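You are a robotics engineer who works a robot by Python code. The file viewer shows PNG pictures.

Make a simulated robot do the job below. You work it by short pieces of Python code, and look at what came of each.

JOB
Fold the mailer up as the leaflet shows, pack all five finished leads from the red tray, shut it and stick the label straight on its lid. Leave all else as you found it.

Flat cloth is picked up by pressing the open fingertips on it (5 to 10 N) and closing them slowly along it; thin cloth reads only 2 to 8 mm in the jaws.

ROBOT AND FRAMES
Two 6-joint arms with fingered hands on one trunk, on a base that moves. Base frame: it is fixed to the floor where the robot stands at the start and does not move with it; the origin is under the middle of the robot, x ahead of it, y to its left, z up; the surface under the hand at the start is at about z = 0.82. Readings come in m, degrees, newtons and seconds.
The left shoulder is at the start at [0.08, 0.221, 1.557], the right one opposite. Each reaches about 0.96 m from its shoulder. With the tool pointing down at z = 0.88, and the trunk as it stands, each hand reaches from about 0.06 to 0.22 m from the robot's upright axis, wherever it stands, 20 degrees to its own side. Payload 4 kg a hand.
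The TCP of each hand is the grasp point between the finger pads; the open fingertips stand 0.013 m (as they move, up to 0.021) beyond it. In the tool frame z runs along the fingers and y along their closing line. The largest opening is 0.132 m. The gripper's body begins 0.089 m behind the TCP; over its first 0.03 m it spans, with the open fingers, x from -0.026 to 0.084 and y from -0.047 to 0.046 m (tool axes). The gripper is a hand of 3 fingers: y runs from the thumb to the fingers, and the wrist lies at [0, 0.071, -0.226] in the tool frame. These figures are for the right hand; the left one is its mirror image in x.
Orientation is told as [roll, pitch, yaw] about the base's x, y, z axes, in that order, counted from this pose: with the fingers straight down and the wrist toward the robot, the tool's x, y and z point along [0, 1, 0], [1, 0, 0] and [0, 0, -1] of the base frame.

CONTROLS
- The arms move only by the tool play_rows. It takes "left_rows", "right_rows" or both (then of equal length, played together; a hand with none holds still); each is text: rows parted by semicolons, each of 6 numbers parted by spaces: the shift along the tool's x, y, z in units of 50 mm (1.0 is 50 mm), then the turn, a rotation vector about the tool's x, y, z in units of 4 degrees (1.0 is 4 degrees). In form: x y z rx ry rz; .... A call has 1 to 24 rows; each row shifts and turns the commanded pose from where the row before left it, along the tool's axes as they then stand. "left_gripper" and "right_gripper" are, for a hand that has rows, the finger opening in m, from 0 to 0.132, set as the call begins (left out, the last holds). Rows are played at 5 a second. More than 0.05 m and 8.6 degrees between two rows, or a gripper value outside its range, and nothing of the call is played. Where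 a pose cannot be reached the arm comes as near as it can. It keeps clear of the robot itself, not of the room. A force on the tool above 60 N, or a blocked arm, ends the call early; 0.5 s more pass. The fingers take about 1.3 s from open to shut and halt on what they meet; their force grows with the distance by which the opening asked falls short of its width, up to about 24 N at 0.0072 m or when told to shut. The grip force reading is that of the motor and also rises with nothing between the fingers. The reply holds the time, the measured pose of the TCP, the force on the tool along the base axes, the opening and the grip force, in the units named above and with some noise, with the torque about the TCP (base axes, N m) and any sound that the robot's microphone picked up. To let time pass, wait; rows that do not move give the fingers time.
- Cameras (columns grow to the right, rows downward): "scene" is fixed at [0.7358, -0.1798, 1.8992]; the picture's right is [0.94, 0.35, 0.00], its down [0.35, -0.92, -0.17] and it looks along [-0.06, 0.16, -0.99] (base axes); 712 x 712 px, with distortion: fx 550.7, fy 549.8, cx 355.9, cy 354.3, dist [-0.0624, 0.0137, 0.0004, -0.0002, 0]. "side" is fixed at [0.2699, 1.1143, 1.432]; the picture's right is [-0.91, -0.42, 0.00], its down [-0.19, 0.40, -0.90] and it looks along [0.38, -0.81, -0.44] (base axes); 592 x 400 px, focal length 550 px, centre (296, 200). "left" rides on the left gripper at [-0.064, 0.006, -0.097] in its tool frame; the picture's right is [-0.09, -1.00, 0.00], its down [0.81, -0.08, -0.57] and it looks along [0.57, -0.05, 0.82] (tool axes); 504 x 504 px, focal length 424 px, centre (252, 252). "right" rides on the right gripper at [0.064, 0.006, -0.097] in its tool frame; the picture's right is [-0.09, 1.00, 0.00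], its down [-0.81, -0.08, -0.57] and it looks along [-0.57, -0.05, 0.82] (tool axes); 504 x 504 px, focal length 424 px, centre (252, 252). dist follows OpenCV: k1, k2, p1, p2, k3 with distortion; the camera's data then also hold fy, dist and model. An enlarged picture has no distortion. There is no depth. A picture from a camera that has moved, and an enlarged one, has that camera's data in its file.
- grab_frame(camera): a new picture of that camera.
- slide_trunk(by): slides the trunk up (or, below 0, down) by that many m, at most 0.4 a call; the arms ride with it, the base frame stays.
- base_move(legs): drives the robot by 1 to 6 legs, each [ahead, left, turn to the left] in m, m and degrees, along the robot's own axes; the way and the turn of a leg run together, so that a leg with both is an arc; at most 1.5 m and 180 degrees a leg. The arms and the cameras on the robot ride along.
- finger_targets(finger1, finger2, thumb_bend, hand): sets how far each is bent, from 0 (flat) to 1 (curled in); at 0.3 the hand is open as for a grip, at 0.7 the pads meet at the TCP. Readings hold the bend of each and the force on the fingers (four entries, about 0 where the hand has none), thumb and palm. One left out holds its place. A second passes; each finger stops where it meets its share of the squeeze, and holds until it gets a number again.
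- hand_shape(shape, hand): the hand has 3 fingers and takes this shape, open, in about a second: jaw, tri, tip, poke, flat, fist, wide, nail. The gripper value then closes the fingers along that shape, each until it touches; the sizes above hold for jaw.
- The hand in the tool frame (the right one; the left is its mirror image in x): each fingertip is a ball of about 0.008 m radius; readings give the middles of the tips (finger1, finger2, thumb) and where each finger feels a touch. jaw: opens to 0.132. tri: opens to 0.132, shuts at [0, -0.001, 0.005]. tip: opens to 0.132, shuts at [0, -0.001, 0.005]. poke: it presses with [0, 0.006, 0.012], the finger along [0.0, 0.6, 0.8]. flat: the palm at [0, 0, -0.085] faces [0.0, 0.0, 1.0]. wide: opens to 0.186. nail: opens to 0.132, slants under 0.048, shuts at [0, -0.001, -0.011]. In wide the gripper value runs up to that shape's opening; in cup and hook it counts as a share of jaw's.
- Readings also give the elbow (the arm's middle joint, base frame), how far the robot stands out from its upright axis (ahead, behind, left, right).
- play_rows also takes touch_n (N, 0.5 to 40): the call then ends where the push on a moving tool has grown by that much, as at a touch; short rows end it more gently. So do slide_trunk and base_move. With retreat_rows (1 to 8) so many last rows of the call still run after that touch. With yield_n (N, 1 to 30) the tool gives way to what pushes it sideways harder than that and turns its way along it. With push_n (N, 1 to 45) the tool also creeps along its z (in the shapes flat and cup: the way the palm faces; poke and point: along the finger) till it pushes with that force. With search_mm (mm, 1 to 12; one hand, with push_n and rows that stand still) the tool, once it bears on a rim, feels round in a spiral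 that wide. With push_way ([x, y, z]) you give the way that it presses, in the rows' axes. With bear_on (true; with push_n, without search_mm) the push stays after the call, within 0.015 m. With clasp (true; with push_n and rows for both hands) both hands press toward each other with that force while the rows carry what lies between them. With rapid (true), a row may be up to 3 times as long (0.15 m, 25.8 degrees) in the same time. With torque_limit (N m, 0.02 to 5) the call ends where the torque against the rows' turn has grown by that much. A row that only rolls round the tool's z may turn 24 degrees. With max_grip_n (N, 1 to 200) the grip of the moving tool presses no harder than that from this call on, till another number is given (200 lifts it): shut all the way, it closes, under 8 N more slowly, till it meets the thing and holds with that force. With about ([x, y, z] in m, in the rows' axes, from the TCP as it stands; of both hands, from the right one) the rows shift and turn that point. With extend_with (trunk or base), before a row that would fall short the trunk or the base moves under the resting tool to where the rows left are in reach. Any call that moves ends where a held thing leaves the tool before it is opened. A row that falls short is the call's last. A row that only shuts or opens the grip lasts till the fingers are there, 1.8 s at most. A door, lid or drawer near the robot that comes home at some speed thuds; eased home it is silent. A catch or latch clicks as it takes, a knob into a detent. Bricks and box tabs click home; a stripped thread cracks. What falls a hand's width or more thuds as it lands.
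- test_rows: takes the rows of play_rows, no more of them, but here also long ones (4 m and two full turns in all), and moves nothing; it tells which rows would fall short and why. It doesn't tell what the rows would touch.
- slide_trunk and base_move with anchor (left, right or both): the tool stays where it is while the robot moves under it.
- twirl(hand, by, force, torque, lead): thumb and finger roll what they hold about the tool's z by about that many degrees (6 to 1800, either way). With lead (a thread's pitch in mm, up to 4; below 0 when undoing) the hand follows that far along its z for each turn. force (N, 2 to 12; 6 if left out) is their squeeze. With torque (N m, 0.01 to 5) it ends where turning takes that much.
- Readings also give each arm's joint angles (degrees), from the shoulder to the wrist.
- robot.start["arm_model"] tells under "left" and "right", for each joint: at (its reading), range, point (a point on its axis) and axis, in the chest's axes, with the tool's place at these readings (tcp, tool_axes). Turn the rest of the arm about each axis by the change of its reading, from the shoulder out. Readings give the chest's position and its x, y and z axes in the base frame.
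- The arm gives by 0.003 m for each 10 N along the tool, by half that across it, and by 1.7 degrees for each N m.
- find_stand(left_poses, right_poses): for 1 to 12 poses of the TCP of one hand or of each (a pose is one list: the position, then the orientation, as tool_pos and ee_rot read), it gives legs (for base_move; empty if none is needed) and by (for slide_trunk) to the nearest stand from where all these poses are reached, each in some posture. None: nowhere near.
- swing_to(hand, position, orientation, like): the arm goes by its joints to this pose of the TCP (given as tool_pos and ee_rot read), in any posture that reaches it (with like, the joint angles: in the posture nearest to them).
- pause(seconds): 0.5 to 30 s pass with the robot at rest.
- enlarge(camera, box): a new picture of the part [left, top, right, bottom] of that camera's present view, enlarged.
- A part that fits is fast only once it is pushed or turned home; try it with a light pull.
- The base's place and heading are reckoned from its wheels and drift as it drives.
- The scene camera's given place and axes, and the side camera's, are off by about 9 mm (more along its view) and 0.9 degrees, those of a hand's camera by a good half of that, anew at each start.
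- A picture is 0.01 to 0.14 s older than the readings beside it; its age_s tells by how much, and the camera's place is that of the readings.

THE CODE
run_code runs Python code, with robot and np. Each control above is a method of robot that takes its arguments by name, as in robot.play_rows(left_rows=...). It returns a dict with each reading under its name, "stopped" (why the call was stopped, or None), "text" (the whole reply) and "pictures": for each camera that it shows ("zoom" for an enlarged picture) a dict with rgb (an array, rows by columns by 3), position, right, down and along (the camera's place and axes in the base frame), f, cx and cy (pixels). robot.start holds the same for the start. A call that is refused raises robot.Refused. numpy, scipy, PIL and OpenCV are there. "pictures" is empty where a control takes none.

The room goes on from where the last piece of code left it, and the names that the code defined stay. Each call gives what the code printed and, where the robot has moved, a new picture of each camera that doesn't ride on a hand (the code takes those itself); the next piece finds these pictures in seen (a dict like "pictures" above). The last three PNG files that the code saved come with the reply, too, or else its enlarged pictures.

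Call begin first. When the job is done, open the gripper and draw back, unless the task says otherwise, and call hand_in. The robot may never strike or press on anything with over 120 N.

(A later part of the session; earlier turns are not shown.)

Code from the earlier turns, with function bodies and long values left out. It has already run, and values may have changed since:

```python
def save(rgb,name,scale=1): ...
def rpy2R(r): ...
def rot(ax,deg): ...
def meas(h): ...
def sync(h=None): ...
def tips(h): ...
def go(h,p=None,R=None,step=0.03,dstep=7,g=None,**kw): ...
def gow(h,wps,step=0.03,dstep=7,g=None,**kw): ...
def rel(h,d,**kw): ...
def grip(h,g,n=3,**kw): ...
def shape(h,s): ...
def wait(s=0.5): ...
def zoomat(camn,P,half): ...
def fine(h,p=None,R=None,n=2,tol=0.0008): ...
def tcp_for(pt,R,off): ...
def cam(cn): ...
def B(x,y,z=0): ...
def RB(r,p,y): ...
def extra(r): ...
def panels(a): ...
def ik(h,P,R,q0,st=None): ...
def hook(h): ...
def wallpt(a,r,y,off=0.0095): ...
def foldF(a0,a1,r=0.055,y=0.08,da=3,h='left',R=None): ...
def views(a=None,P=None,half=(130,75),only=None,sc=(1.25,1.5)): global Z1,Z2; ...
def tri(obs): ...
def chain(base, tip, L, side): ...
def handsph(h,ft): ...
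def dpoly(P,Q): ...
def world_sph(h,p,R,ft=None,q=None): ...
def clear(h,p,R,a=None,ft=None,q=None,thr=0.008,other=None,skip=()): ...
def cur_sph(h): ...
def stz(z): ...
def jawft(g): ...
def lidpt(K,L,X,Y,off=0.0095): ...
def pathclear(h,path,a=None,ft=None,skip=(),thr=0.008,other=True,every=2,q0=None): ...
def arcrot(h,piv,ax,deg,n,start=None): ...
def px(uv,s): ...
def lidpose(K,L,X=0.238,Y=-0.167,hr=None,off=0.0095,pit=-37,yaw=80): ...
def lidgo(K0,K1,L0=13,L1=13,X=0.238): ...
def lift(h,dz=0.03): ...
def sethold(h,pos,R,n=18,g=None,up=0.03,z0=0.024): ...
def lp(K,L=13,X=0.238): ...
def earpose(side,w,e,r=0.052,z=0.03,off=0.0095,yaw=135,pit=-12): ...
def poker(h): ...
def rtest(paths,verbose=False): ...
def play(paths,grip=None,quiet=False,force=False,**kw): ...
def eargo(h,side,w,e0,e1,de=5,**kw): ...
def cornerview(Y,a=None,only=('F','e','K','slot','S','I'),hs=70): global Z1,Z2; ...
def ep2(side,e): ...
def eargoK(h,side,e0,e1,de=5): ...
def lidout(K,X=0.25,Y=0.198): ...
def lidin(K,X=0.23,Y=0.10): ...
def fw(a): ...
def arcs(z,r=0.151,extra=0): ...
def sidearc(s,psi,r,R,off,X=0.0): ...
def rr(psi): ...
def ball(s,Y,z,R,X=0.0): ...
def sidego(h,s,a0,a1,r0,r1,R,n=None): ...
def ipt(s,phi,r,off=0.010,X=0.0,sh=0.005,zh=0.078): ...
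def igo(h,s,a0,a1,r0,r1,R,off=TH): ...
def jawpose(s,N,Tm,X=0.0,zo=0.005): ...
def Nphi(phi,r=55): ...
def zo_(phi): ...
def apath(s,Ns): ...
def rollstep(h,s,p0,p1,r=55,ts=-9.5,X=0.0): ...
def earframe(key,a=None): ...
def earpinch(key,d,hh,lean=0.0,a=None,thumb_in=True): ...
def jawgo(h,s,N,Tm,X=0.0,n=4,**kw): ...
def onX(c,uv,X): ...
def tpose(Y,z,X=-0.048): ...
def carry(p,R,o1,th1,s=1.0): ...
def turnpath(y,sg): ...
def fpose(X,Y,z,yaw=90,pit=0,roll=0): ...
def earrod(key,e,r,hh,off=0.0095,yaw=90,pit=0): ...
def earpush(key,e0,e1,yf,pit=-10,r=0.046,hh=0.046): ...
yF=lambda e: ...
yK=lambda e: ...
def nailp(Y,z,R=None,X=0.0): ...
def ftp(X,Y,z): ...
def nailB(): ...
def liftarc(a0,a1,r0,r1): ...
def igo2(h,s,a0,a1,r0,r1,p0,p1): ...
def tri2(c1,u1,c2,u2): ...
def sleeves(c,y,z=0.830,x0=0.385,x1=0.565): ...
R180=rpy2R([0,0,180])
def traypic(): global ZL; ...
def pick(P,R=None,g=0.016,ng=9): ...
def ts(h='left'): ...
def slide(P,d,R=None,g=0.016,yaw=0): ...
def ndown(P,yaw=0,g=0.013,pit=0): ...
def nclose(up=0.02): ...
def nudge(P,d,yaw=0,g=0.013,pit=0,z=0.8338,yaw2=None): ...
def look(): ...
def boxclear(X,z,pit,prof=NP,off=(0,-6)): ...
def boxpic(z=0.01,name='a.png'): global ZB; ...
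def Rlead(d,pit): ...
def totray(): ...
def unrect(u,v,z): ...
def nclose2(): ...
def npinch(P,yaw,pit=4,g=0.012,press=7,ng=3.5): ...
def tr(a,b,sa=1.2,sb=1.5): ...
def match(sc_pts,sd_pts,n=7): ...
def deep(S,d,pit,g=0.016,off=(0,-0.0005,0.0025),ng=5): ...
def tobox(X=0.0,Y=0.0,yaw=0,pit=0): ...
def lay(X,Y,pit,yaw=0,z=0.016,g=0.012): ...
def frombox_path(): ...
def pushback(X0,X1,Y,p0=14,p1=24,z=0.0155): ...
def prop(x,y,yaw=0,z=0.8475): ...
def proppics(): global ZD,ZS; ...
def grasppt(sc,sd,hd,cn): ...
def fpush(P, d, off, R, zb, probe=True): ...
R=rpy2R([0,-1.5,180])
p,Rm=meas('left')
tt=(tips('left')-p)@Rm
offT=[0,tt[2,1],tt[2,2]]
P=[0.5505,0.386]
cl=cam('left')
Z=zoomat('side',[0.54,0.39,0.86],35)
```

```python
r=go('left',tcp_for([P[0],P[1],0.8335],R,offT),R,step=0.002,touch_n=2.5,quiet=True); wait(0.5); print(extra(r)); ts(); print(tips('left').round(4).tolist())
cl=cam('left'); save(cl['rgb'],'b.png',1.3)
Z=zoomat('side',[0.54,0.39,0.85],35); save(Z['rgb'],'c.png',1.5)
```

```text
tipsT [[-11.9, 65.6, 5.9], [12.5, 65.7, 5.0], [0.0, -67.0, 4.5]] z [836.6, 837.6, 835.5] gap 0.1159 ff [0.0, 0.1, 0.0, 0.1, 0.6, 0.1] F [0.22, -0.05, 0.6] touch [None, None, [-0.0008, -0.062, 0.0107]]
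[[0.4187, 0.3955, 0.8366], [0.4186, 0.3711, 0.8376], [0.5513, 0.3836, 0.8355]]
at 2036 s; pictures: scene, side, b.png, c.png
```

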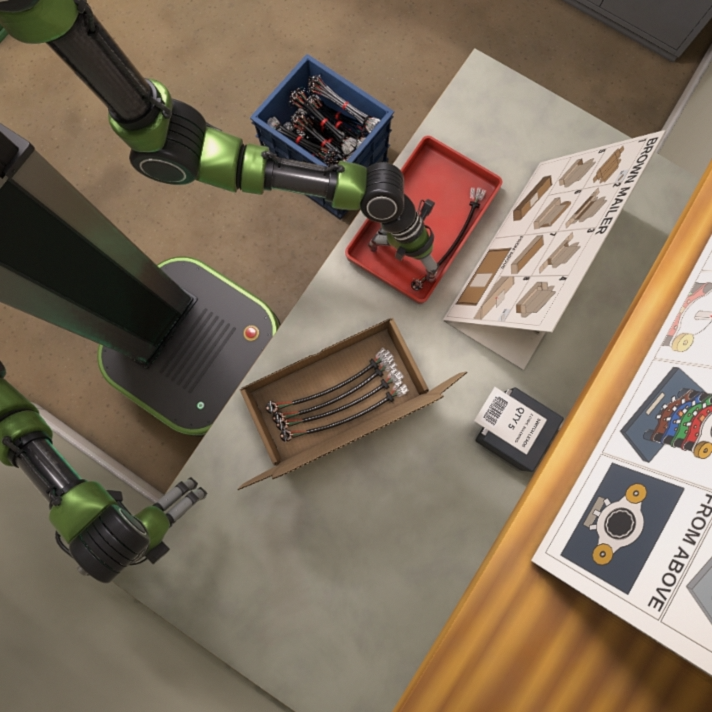

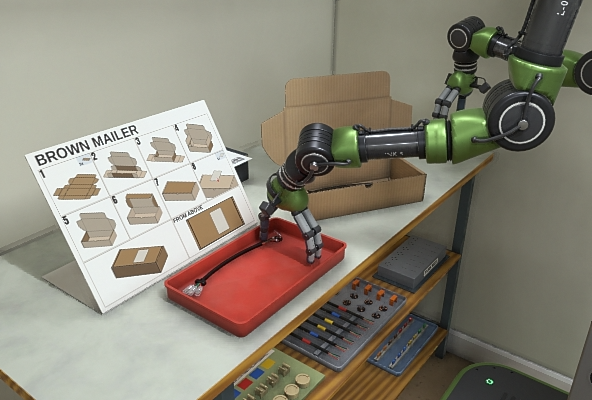

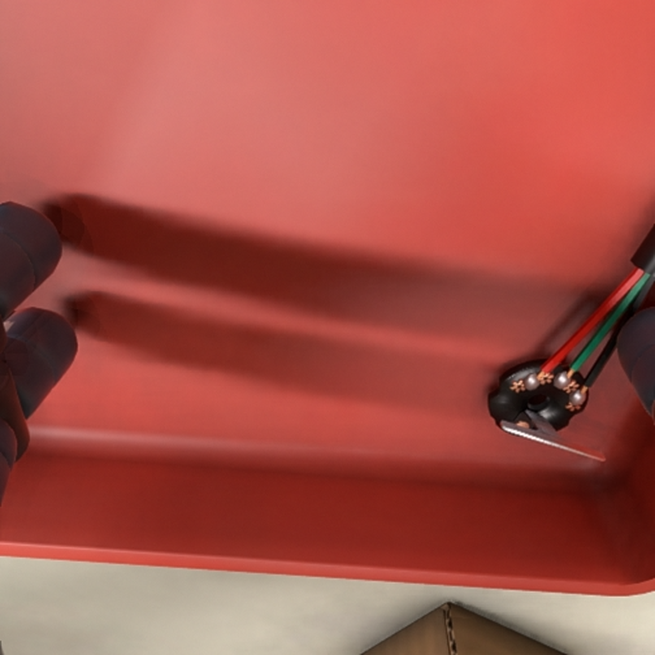

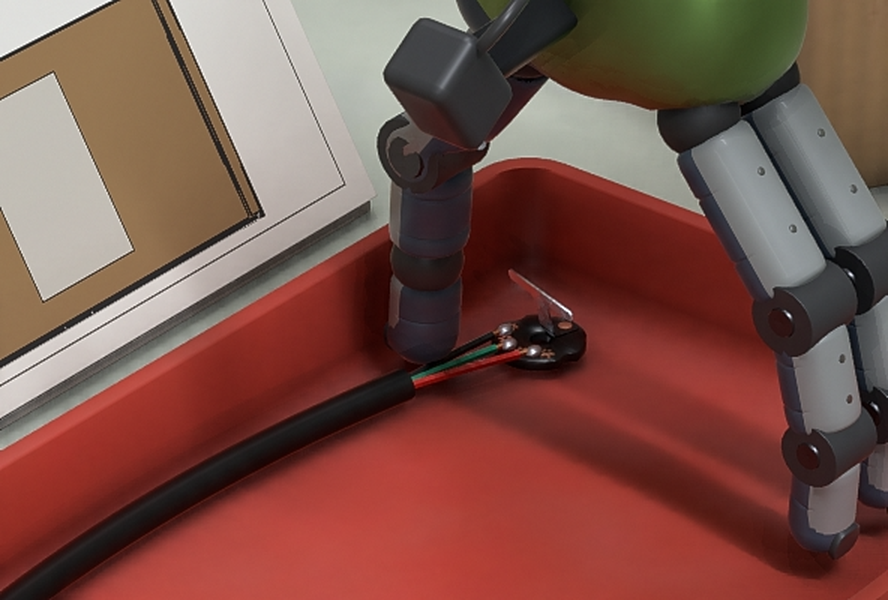

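```python
r=rel('left',[0.001,0,-0.0022],step=0.001,touch_n=3,quiet=True); wait(0.5); print(extra(r)); ts()
r=rel('left',[-0.021,0.003,0],step=0.002,touch_n=3,quiet=True); wait(0.5); print(extra(r)); ts(); print(tips('left').round(4).tolist())
rel('left',[0.002,0,0.002],step=0.004,quiet=True); rel('left',[0,0,0.03],step=0.008,quiet=True)
look()
```

```text
tipsT [[-11.9, 65.6, 5.9], [12.5, 65.7, 5.0], [-0.0, -67.0, 4.5]] z [833.3, 834.2, 831.9] gap 0.1151 ff [0.0, 0.1, 0.0, 0.0, 0.6, 0.1] F [0.2, 0.04, 0.3] touch [None, None, [-0.001, -0.0617, 0.0094]]

 tipsT [[-11.9, 65.6, 5.9], [12.5, 65.7, 5.0], [-0.5, -66.7, 3.9]] z [831.9, 832.8, 831.3] gap 0.1157 ff [0.0, 0.0, 0.0, 0.0, 1.7, 0.0] F [-1.06, 0.17, 2.3] touch [None, None, [0.0004, -0.0661, 0.0128]]
[[0.3993, 0.4, 0.8319], [0.3992, 0.3756, 0.8328], [0.5316, 0.3886, 0.8313]]
0.42 [0.5283]
0.487 [0.5416]
0.555 [0.5431]
0.44 [0.5318]
0.46 [0.5357]
0.48 [0.5387]
0.5 [0.5408]
at 2047 s; pictures: scene, side, a.png
```

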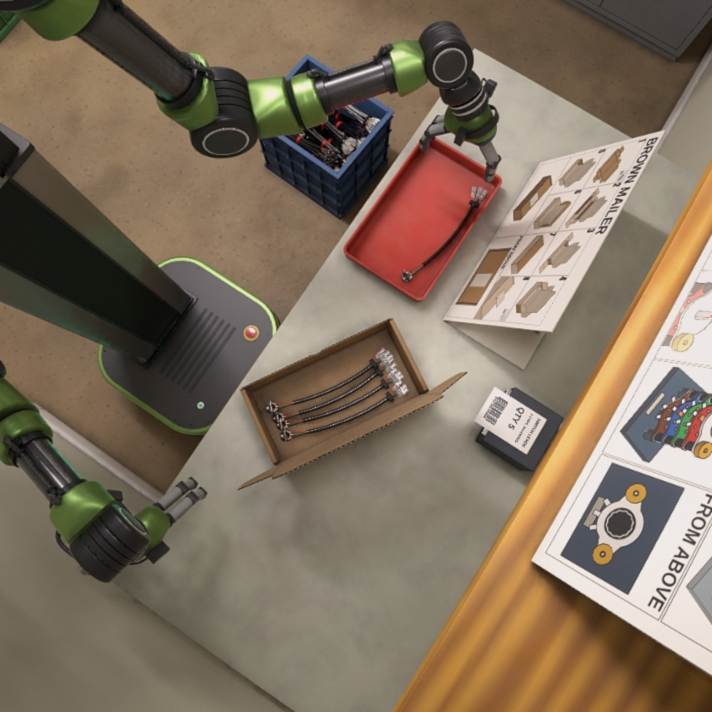

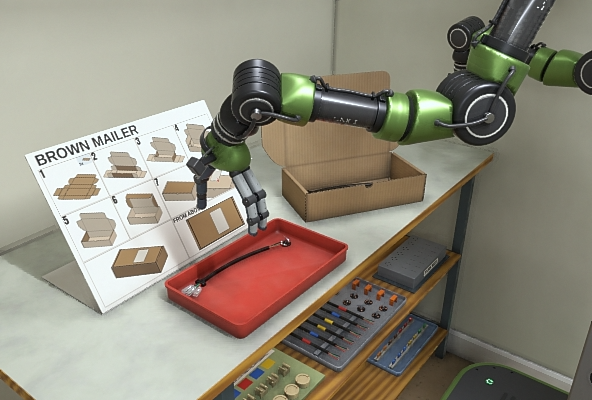

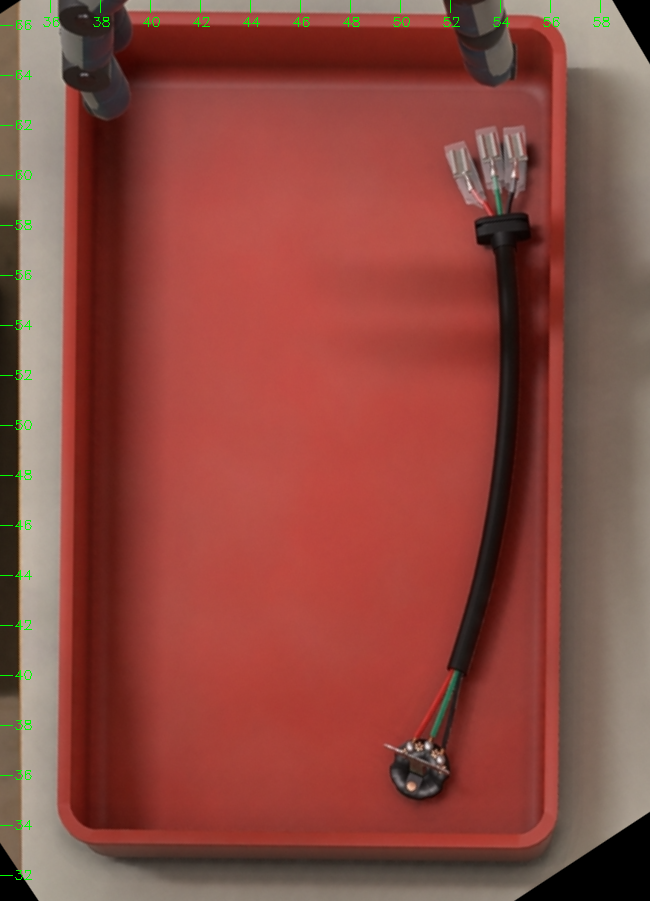

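```python
grip('left',0.097,6); sync('left')
R=rpy2R([0,-2,180]); p,Rm=meas('left'); tt=(tips('left')-p)@Rm; offT=[0,tt[2,1],tt[2,2]]; print(offT)
P=[0.5445,0.445]
gow('left',[(tcp_for([P[0],P[1],0.90],R,offT),R),(tcp_for([P[0],P[1],0.866],R,offT),R)],quiet=True); fine('left'); print(tips('left').round(4).tolist())
r=go('left',tcp_for([P[0],P[1],0.8340],R,offT),R,step=0.002,touch_n=2.5,quiet=True); wait(0.5); print(extra(r)); ts(); print(tips('left').round(4).tolist())
Z=zoomat('side',[0.54,0.45,0.85],35); save(Z['rgb'],'c.png',1.5)
```

```text
[0, np.float64(-0.057000000000000044), np.float64(0.004999999999999988)]
[[0.4293, 0.4571, 0.8692], [0.4292, 0.4331, 0.8688], [0.5434, 0.4449, 0.8652]]

 tipsT [[-12.4, 57.2, 4.8], [11.6, 57.3, 5.2], [0.2, -58.5, 3.7]] z [839.0, 838.6, 836.5] gap 0.0984 ff [0.0, 0.1, 0.1, 0.0, 1.1, 0.1] F [-0.0, -0.92, 0.8] touch [None, None, [-0.0012, -0.0527, 0.0095]]
[[0.43, 0.4569, 0.839], [0.4298, 0.4329, 0.8386], [0.5457, 0.4441, 0.8365]]
at 2057 s; pictures: scene, side, c.png
```

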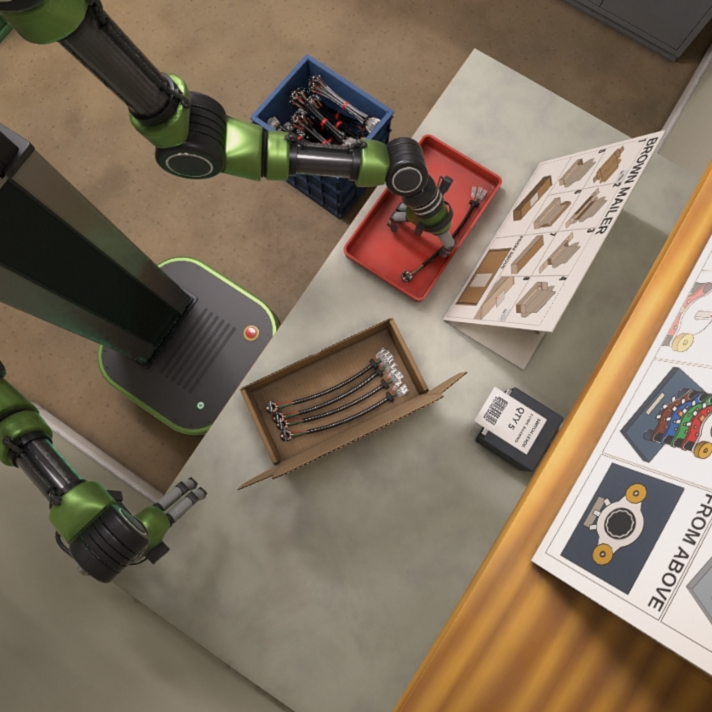

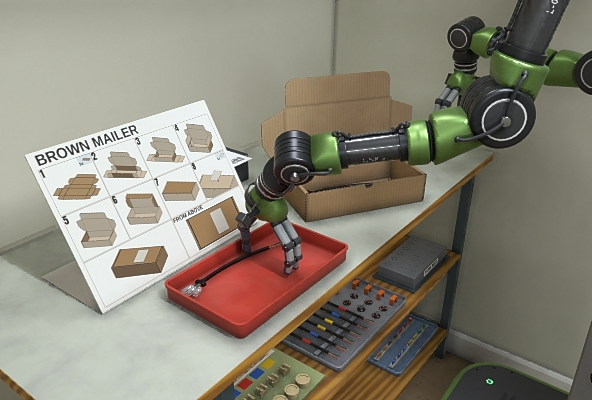

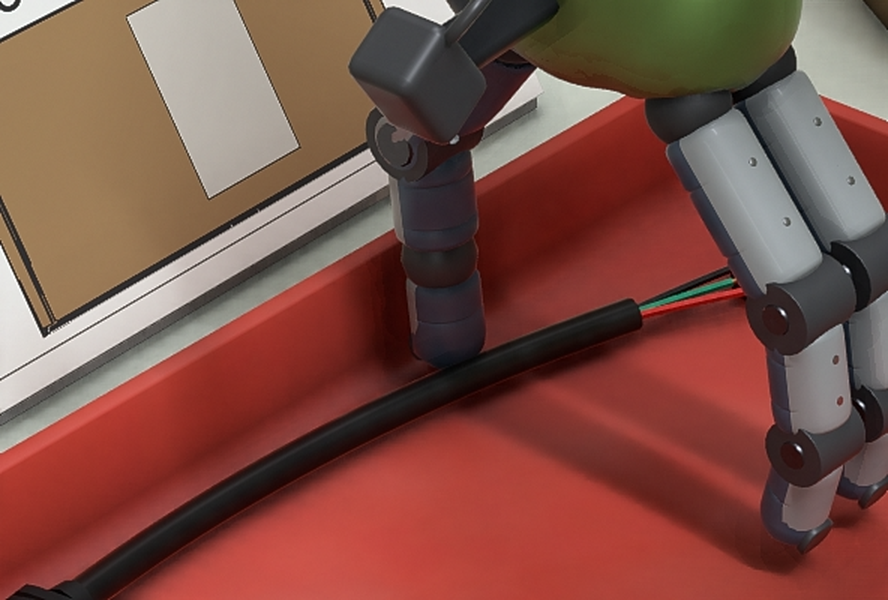

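```python
r=rel('left',[0.0008,0,-0.002],step=0.001,touch_n=3,quiet=True); wait(0.5); print(extra(r)); ts()
r=rel('left',[-0.017,0.0,0],step=0.002,touch_n=3,quiet=True); wait(0.5); print(extra(r)); ts(); print(tips('left').round(4).tolist())
rel('left',[0.003,0,0.002],step=0.004,quiet=True); rel('left',[0,0,0.03],step=0.008,quiet=True)
look()
```

```text
tipsT [[-12.4, 57.2, 4.8], [11.6, 57.3, 5.2], [0.2, -58.5, 3.7]] z [835.6, 835.2, 833.1] gap 0.0982 ff [0.0, 0.0, 0.0, 0.1, 2.3, 0.1] F [0.16, -0.27, 2.6] touch [None, None, [-0.0005, -0.0597, 0.0103]]

 tipsT [[-12.4, 57.2, 4.8], [11.6, 57.3, 5.2], [0.2, -58.5, 3.7]] z [835.4, 835.0, 832.9] gap 0.0975 ff [0.0, 0.0, 0.1, 0.0, 1.6, 0.0] F [0.79, -0.34, 1.0] touch [None, None, [-0.0018, -0.063, 0.0119]]
[[0.4146, 0.4558, 0.8354], [0.4145, 0.4318, 0.835], [0.5303, 0.4434, 0.8329]]
0.42 [0.5073]
0.487 [0.5286]
0.555 [0.5365]
0.44 [0.5132]
0.46 [0.5195]
0.48 [0.5249]
0.5 [0.5293]
at 2066 s; pictures: scene, side, a.png
```

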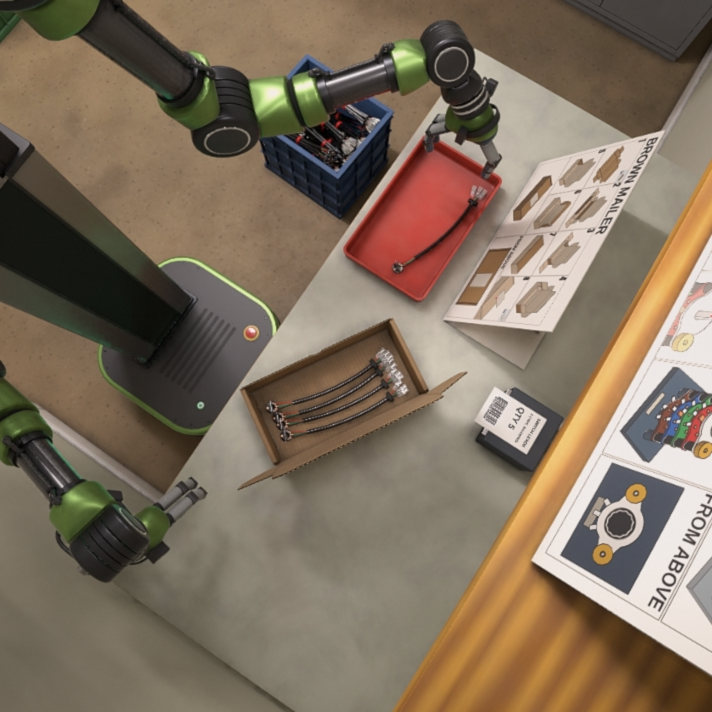

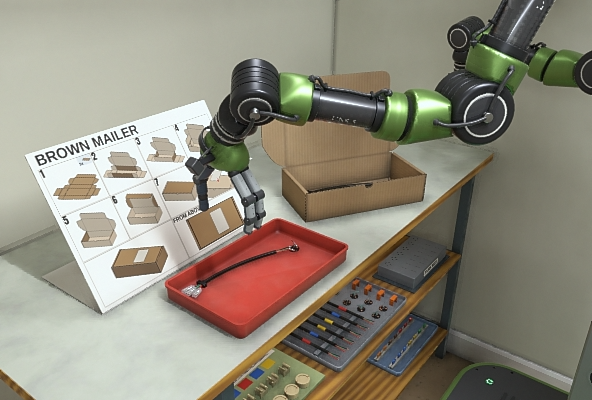

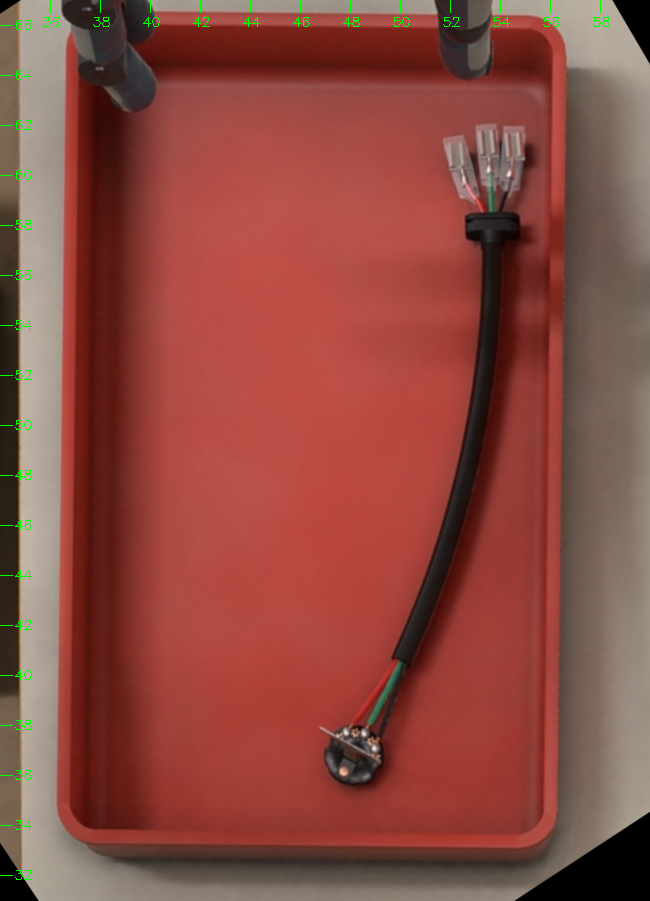

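```python
grip('left',0.088,6); sync('left')
R=rpy2R([0,-1.5,180]); p,Rm=meas('left'); tt=(tips('left')-p)@Rm; offT=[0,tt[2,1],tt[2,2]]; print(offT)
P=[0.5445,0.518]
gow('left',[(tcp_for([P[0],P[1],0.90],R,offT),R),(tcp_for([P[0],P[1],0.866],R,offT),R)],quiet=True); fine('left'); print(tips('left').round(4).tolist())
r=go('left',tcp_for([P[0],P[1],0.8350],R,offT),R,step=0.002,touch_n=2.5,quiet=True); wait(0.5); print(extra(r)); ts(); print(tips('left').round(4).tolist())
if not r['stopped']:
    r=rel('left',[-0.044,0.0,0],step=0.0025,touch_n=3,quiet=True); wait(0.5); print(extra(r)); ts(); print(tips('left').round(4).tolist())
    rel('left',[0.003,0,0.002],step=0.004,quiet=True); rel('left',[0,0,0.03],step=0.008,quiet=True)
    look()
```

```text
[0, np.float64(-0.05240000000000001), np.float64(0.0028999999999999855)]
[[0.4396, 0.5301, 0.8666], [0.4398, 0.5061, 0.867], [0.544, 0.5176, 0.8658]]

 tipsT [[-12.2, 52.0, 4.8], [11.8, 51.8, 4.5], [0.3, -52.4, 2.9]] z [835.6, 836.0, 834.6] gap 0.0877 ff [0.0, 0.1, 0.1, 0.0, 0.2, 0.0] F [0.37, 0.18, 0.9] touch None
[[0.4415, 0.531, 0.8356], [0.4417, 0.507, 0.836], [0.5459, 0.5185, 0.8346]]

 tipsT [[-12.2, 52.0, 4.8], [11.8, 51.8, 4.5], [0.0, -52.4, 5.1]] z [834.8, 835.1, 831.9] gap 0.0892 ff [0.1, 0.0, 0.0, 0.0, 2.3, 0.0] F [0.4, 0.5, 2.3] touch [None, None, [0.0004, -0.0574, 0.0126]]
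[[0.3978, 0.5304, 0.8348], [0.398, 0.5064, 0.8351], [0.5022, 0.5184, 0.8319]]
0.42 [0.4801]
0.487 [0.4906]
0.555 [0.4881]
0.44 [0.4834]
0.46 [0.4862]
0.48 [0.4882]
0.5 [0.4891]
at 2085 s; pictures: scene, side, a.png
```

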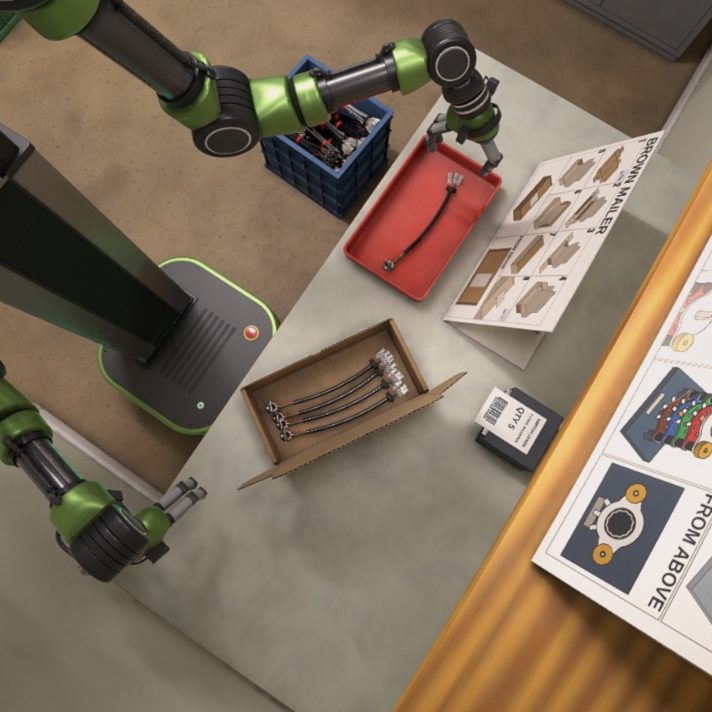

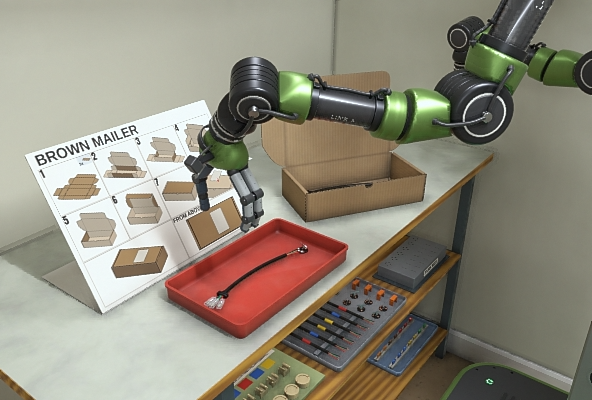

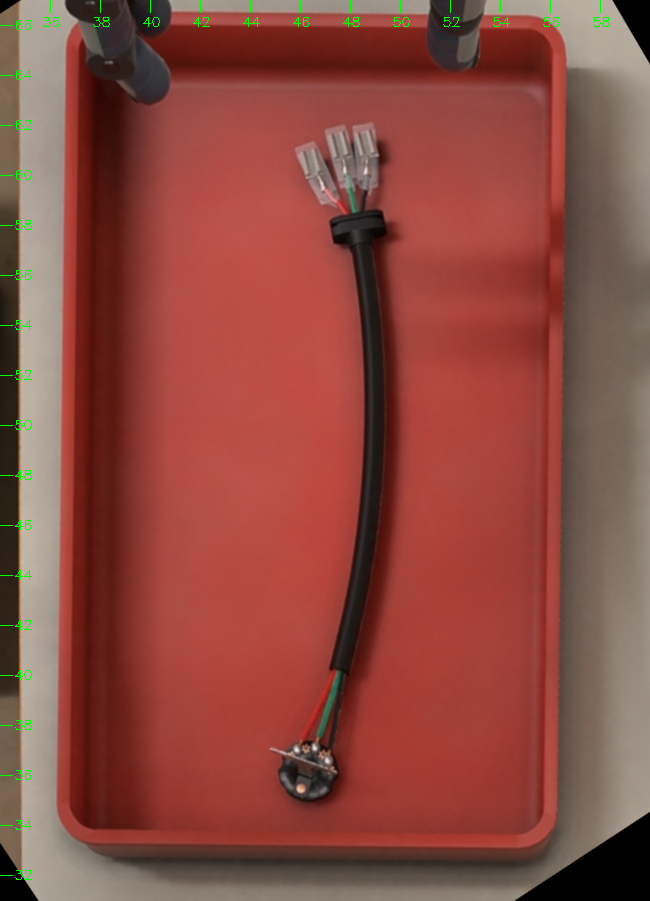

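```python
shape('left','nail'); grip('left',0.012,7); sync('left')
npinch([0.4888,0.495],-2,ng=4.5)
prop(0.485,0.584,yaw=0,z=0.8485); proppics()
```

```text
tipsT [[-12.4, 14.1, -11.5], [12.5, 14.1, -10.3], [0.0, -15.4, -12.6]] z [832.1, 830.9, 835.2] gap 0.013 ff [4.0, 3.7, 0.0, 0.1, 0.1, 0.0] F [-1.96, -0.85, 7.6] touch [[-0.0113, 0.0135, -0.003], [0.0113, 0.0145, -0.0031], None]
[0.4886 0.4939 0.8216]
 tipsT [[-11.7, 10.0, -11.9], [12.7, 9.5, -12.9], [0.3, -10.9, -13.0]] z [832.7, 833.6, 835.3] gap 0.0063 ff [3.7, 2.3, 0.0, 0.1, 5.7, 0.0] F [0.73, 0.88, 5.3] touch [[-0.0119, 0.0067, -0.0068], [0.0124, 0.0067, -0.0071], [0.0009, -0.0061, -0.0074]]
[0.4888 0.4944 0.8215] 
11 
 tipsT [[-11.2, 9.4, -12.0], [12.7, 9.5, -12.9], [-0.5, -11.2, -11.4]] z [852.7, 850.3, 852.1] gap 0.0052 ff [2.5, 1.7, 0.0, 0.0, 3.7, 0.0] F [1.59, -1.18, 2.8] touch [[-0.0127, 0.0024, -0.0092], [0.0119, 0.0032, -0.0077], [0.0001, -0.0047, -0.0088]]
at 2116 s; pictures: scene, side, b.png, a.png, c.png
```

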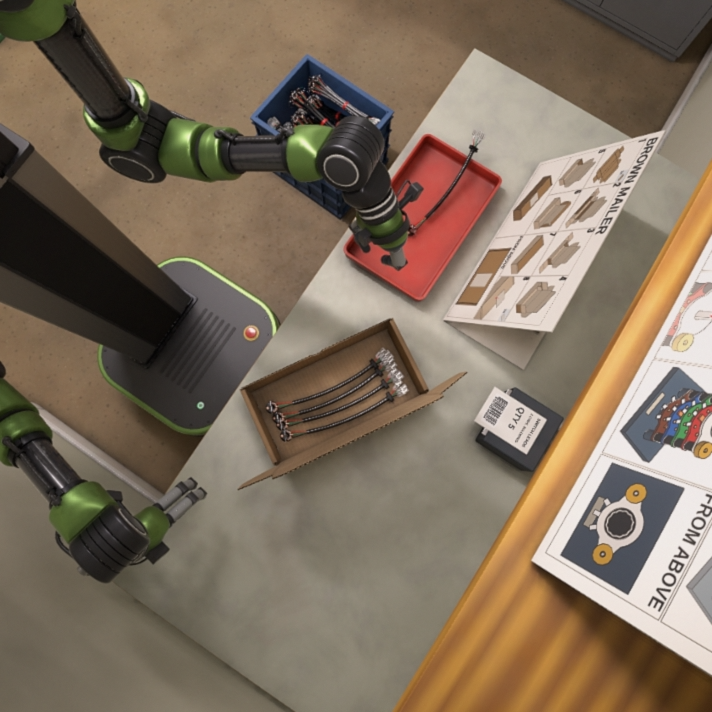

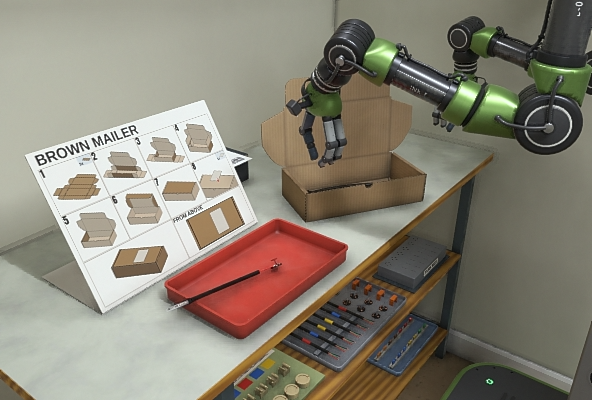

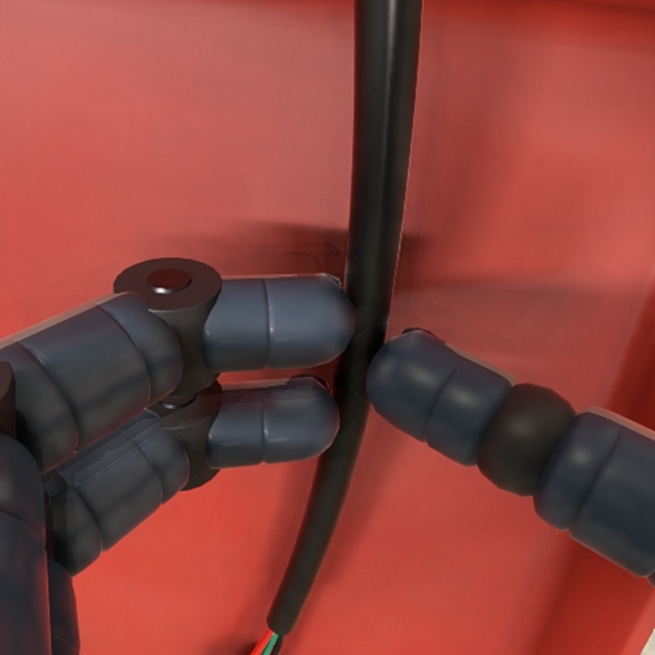

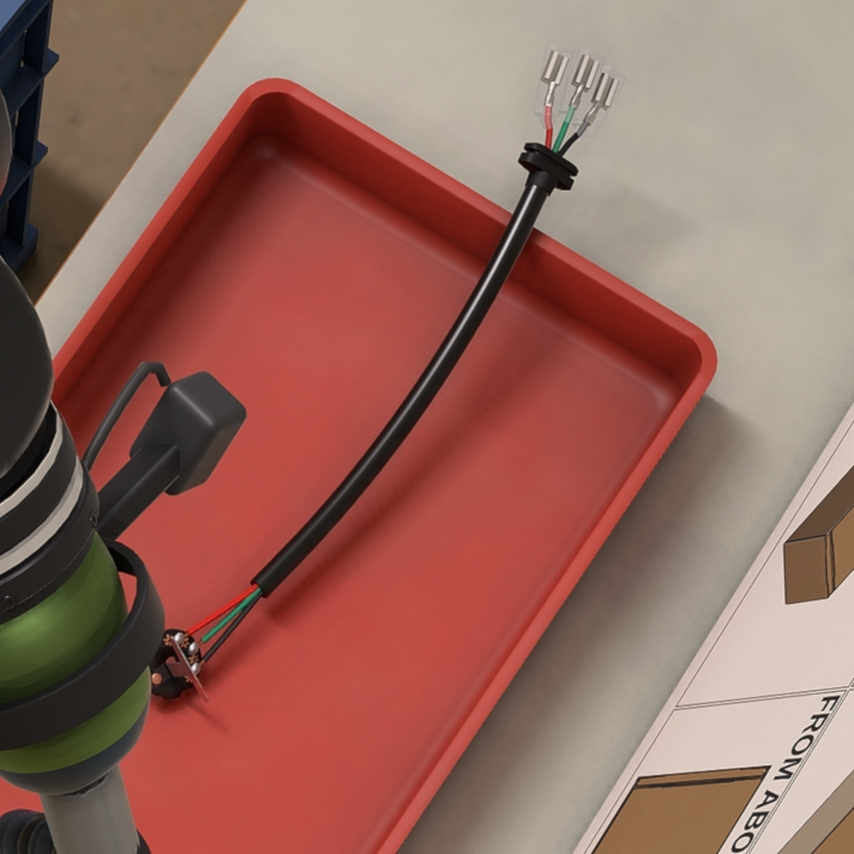

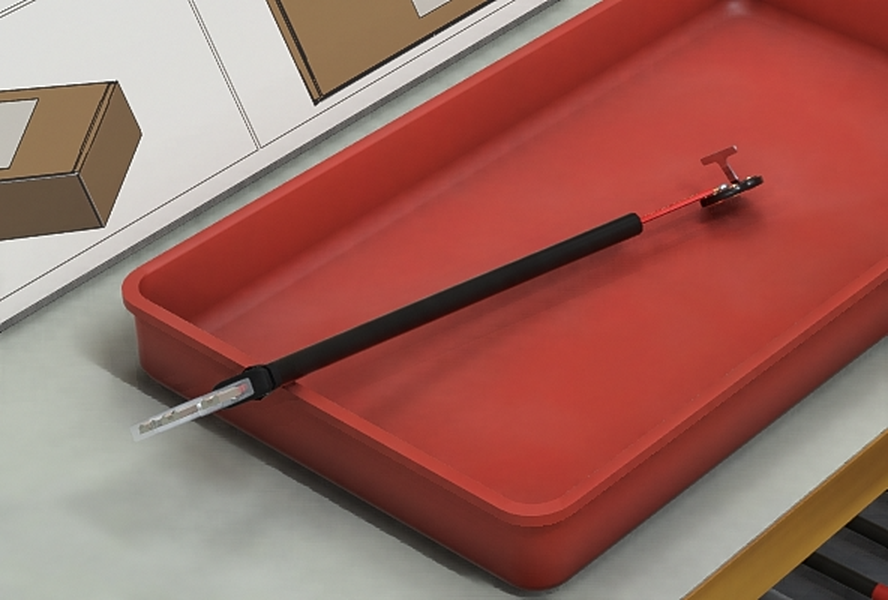

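```python
S,d,Yoff=grasppt([(258,591),(422,399),(538,186)],[(640,224),(460,293),(275,376)],((171,664),(732,191)),((590,55),(165,420)))
deep(S,d,-25,off=(0,-0.0005,0.0035))
```

```text
[[0.4729, 0.4906, 0.835], [0.4774, 0.513, 0.8371], [0.481, 0.5355, 0.8393], [0.4834, 0.5573, 0.8421], [0.4846, 0.5787, 0.8454], [0.4848, 0.5997, 0.8491], [0.4838, 0.62, 0.8535], [0.4819, 0.6401, 0.8582], [0.4788, 0.6594, 0.8637]] [0.4615 0.4512 0.8339] [0.4709 0.7032 0.8788]
S [0.4849 0.5888 0.8472] d [0.0095 0.9839 0.1785] chord [0.0366 0.9838 0.1754] len 0.2681299468666409 Yoff 0.016453183354907225

 tipsT [[-12.4, 16.0, 5.2], [11.6, 15.4, 6.5], [-0.1, -16.7, 4.9]] z [854.9, 849.2, 839.6] gap 0.0161 ff [0.0, 0.0, 0.0, 0.0, 0.0, 0.0] F [0.62, 0.44, 0.6] touch None
 tipsT [[-11.6, 11.2, 5.1], [12.0, 9.7, 6.2], [-0.1, -12.3, 4.1]] z [853.0, 847.2, 842.2] gap 0.0042 ff [2.4, 3.2, 0.1, 0.0, 5.5, 0.1] F [0.02, -0.1, 0.0] touch [[-0.0122, 0.0042, 0.0056], [0.0122, 0.0036, 0.0048], [0.0, -0.0048, 0.0053]]
at 2127 s; pictures: scene, side, a.png, b.png
```

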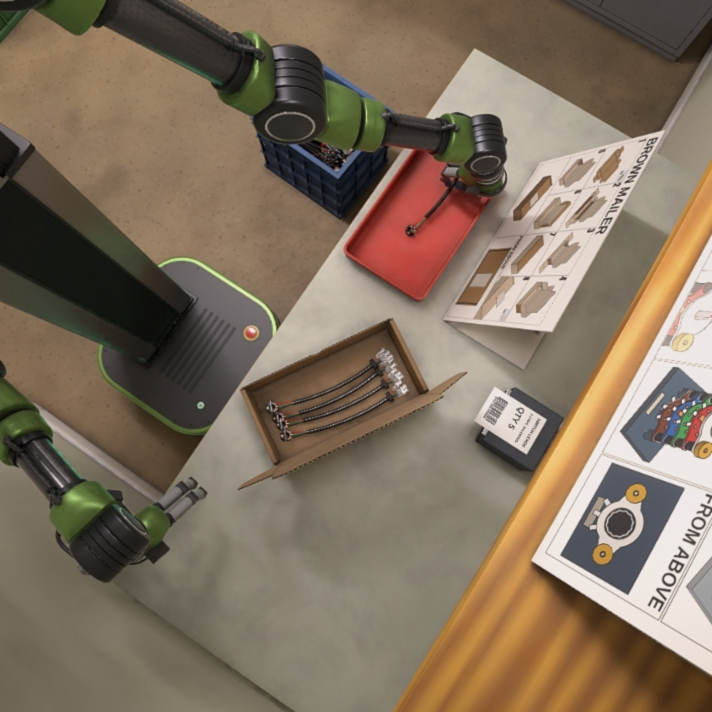

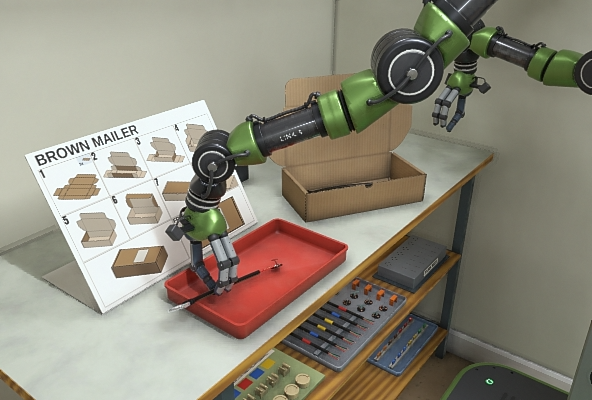

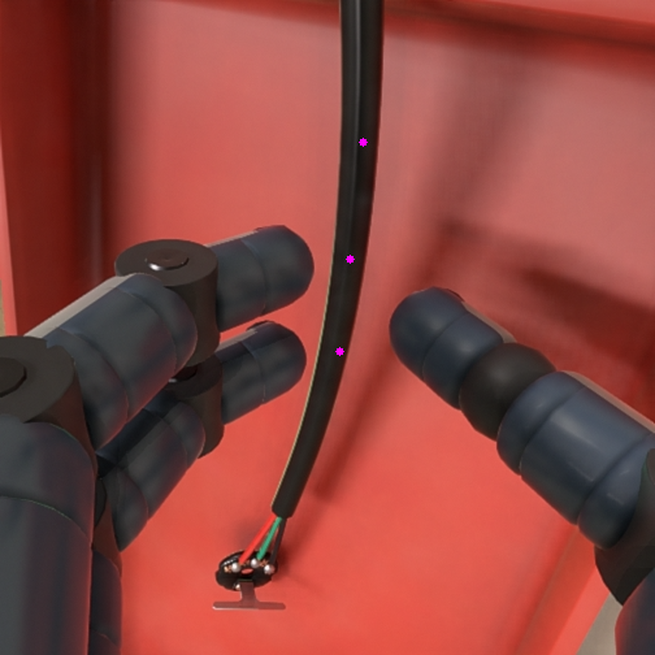

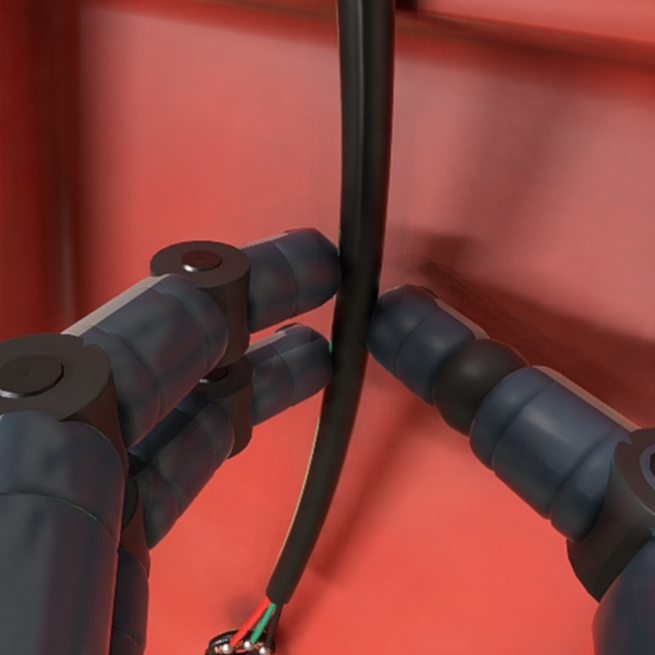

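```python
OFFS=[0,-0.0005,0.005]
for X,z,pit in [(-0.025,0.115,-14),(-0.025,0.024,-14),(-0.025,0.024,-17)]:
    R=RB(0,pit,181); print(ik('left',tcp_for(B(X,0.016,z),R,OFFS),R,np.array([-12.4,0,0,97.5,12.9,-59.3,160.1])))
if tobox(-0.023,0.017,1.5,-8):
    boxpic(0.118); cl=cam('left'); save(cl['rgb'],'b.png',1.3)
```

```text
(array([-14.2897,   7.1439,   0.    ,  90.944 ,   7.3197, -73.2269, 163.101 ]), np.float64(4.337947000294477e-12))
(array([-14.2722,   8.6828,   0.    ,  73.7132,   8.307 , -57.6806, 160.7449]), np.float64(3.5207967992759116e-13))
(array([-14.7345,  10.7271,   0.    ,  71.1111,   7.0133, -59.9077, 161.7732]), np.float64(2.0402244205224539e-13))

 tipsT [[-11.6, 11.2, 5.1], [12.0, 9.7, 6.2], [-0.1, -12.3, 4.1]] z [884.3, 878.5, 873.5] gap 0.0043 ff [2.6, 2.9, 0.0, 0.0, 5.6, 0.1] F [1.0, 0.12, -0.5] touch [[-0.0125, 0.004, 0.0047], [0.0114, 0.0046, 0.005], [-0.0002, -0.0045, 0.0055]]

 tipsT [[-12.1, 10.8, 5.4], [12.0, 9.7, 6.2], [-0.0, -10.5, 4.3]] z [941.1, 940.3, 939.3] gap 0.0039 ff [2.2, 3.0, 0.0, 0.1, 5.3, 0.0] F [0.04, -0.2, -0.9] touch [[-0.0121, 0.0052, 0.0062], [0.0117, 0.0038, 0.0045], [-0.0003, -0.005, 0.0051]]
[-12.8, 3.3, 0.0, 96.0, 9.8, -68.7, 161.9]
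at 2138 s; pictures: scene, side, a.png, b.png
```

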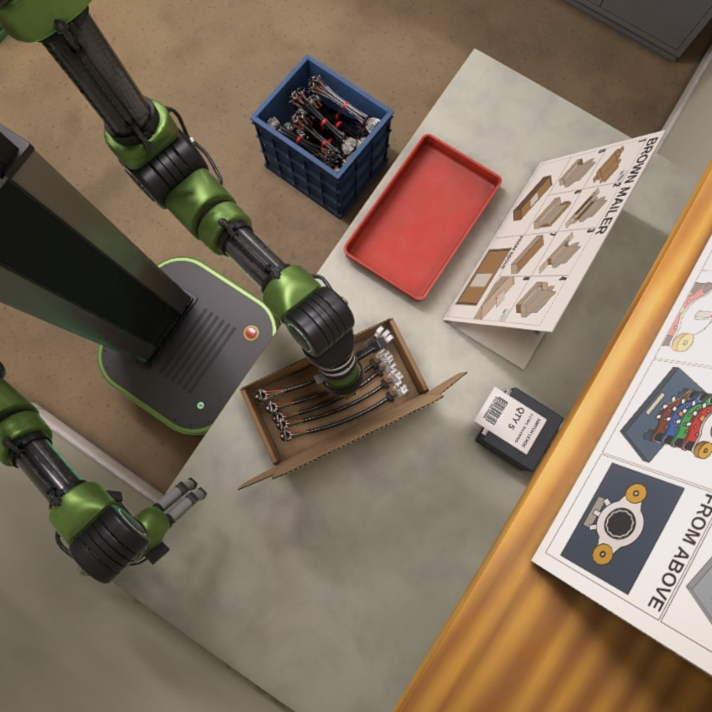

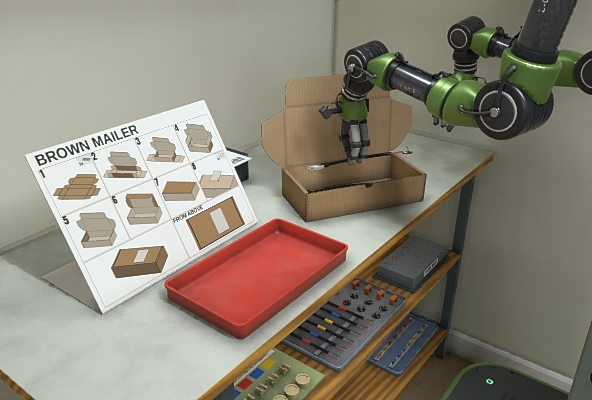

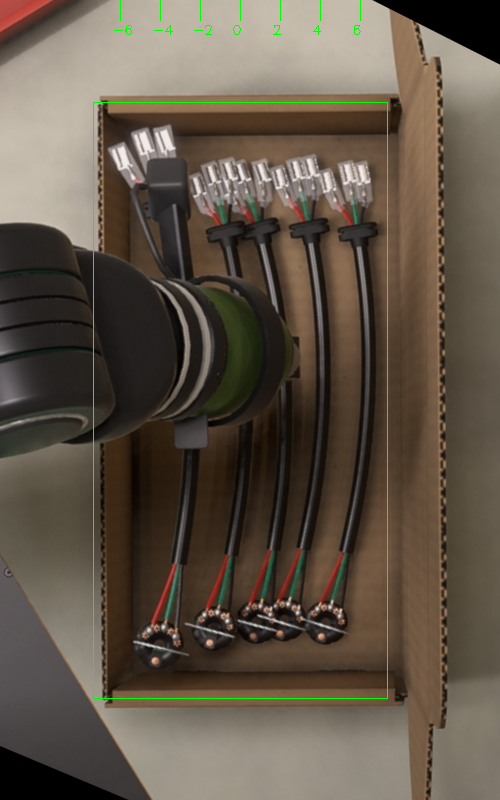

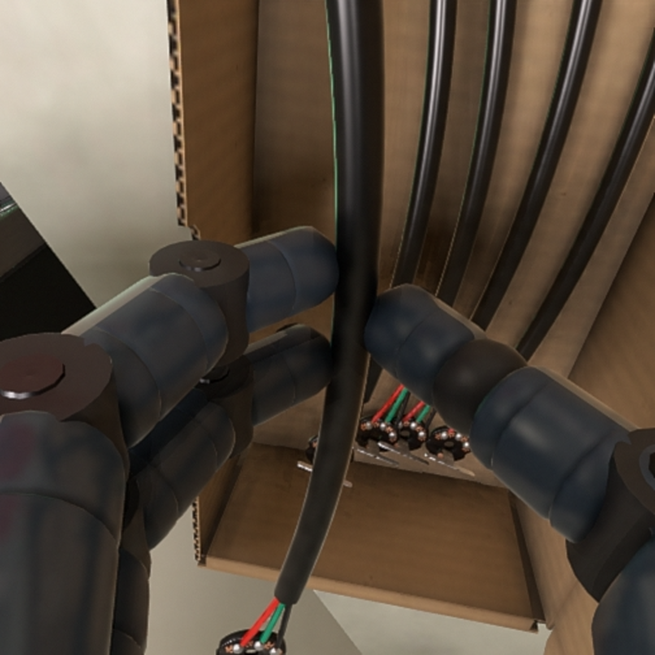

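```python
lay(-0.020,0.0155,-11,yaw=-1,z=0.024,g=0.010)
rel('left',[0.001,0,0.035],step=0.007,quiet=True); gow('left',[(B(-0.015,0,0.12),RB(0,0,180))],quiet=True); wait(0.5)
cl=cam('left'); save(cl['rgb'],'c.png',1.3)
gow('left',[(np.array([0.45,0.36,1.0]),rot([0,0,1],-15)@R180)],quiet=True); wait(0.5)
boxpic(0.007,'a.png')
Z=zoomat('scene',B(0,0,0.02),85); save(Z['rgb'],'b.png',1.3)
```

```text
stopped in row 5 (left hand): the force on the tool changed by as much as was asked; the commanded pose now lies on the row's line, as far along as the tool got
 tipsT [[-12.1, 10.8, 5.4], [12.2, 9.9, 4.8], [-0.3, -11.5, 4.4]] z [856.3, 856.7, 852.9] gap 0.0033 ff [2.6, 3.3, 0.1, 0.0, 6.4, 0.0] F [-0.25, 0.66, 0.5] touch [[-0.012, 0.0049, 0.0064], [0.0117, 0.004, 0.0049], [0.0014, -0.0056, 0.0042]]

l tips [[-34.6, 28.6, 36.0], [-35.2, 4.1, 37.4], [-7.0, 16.3, 33.3]] F [-0.7  0.6  1.4] ff [0.0, 0.0, 0.1, 0.1, 1.8, 0.1] touch [None, None, [-8.3, 19.1, 23.3]]
at 2153 s; pictures: scene, side, c.png, a.png, b.png
```

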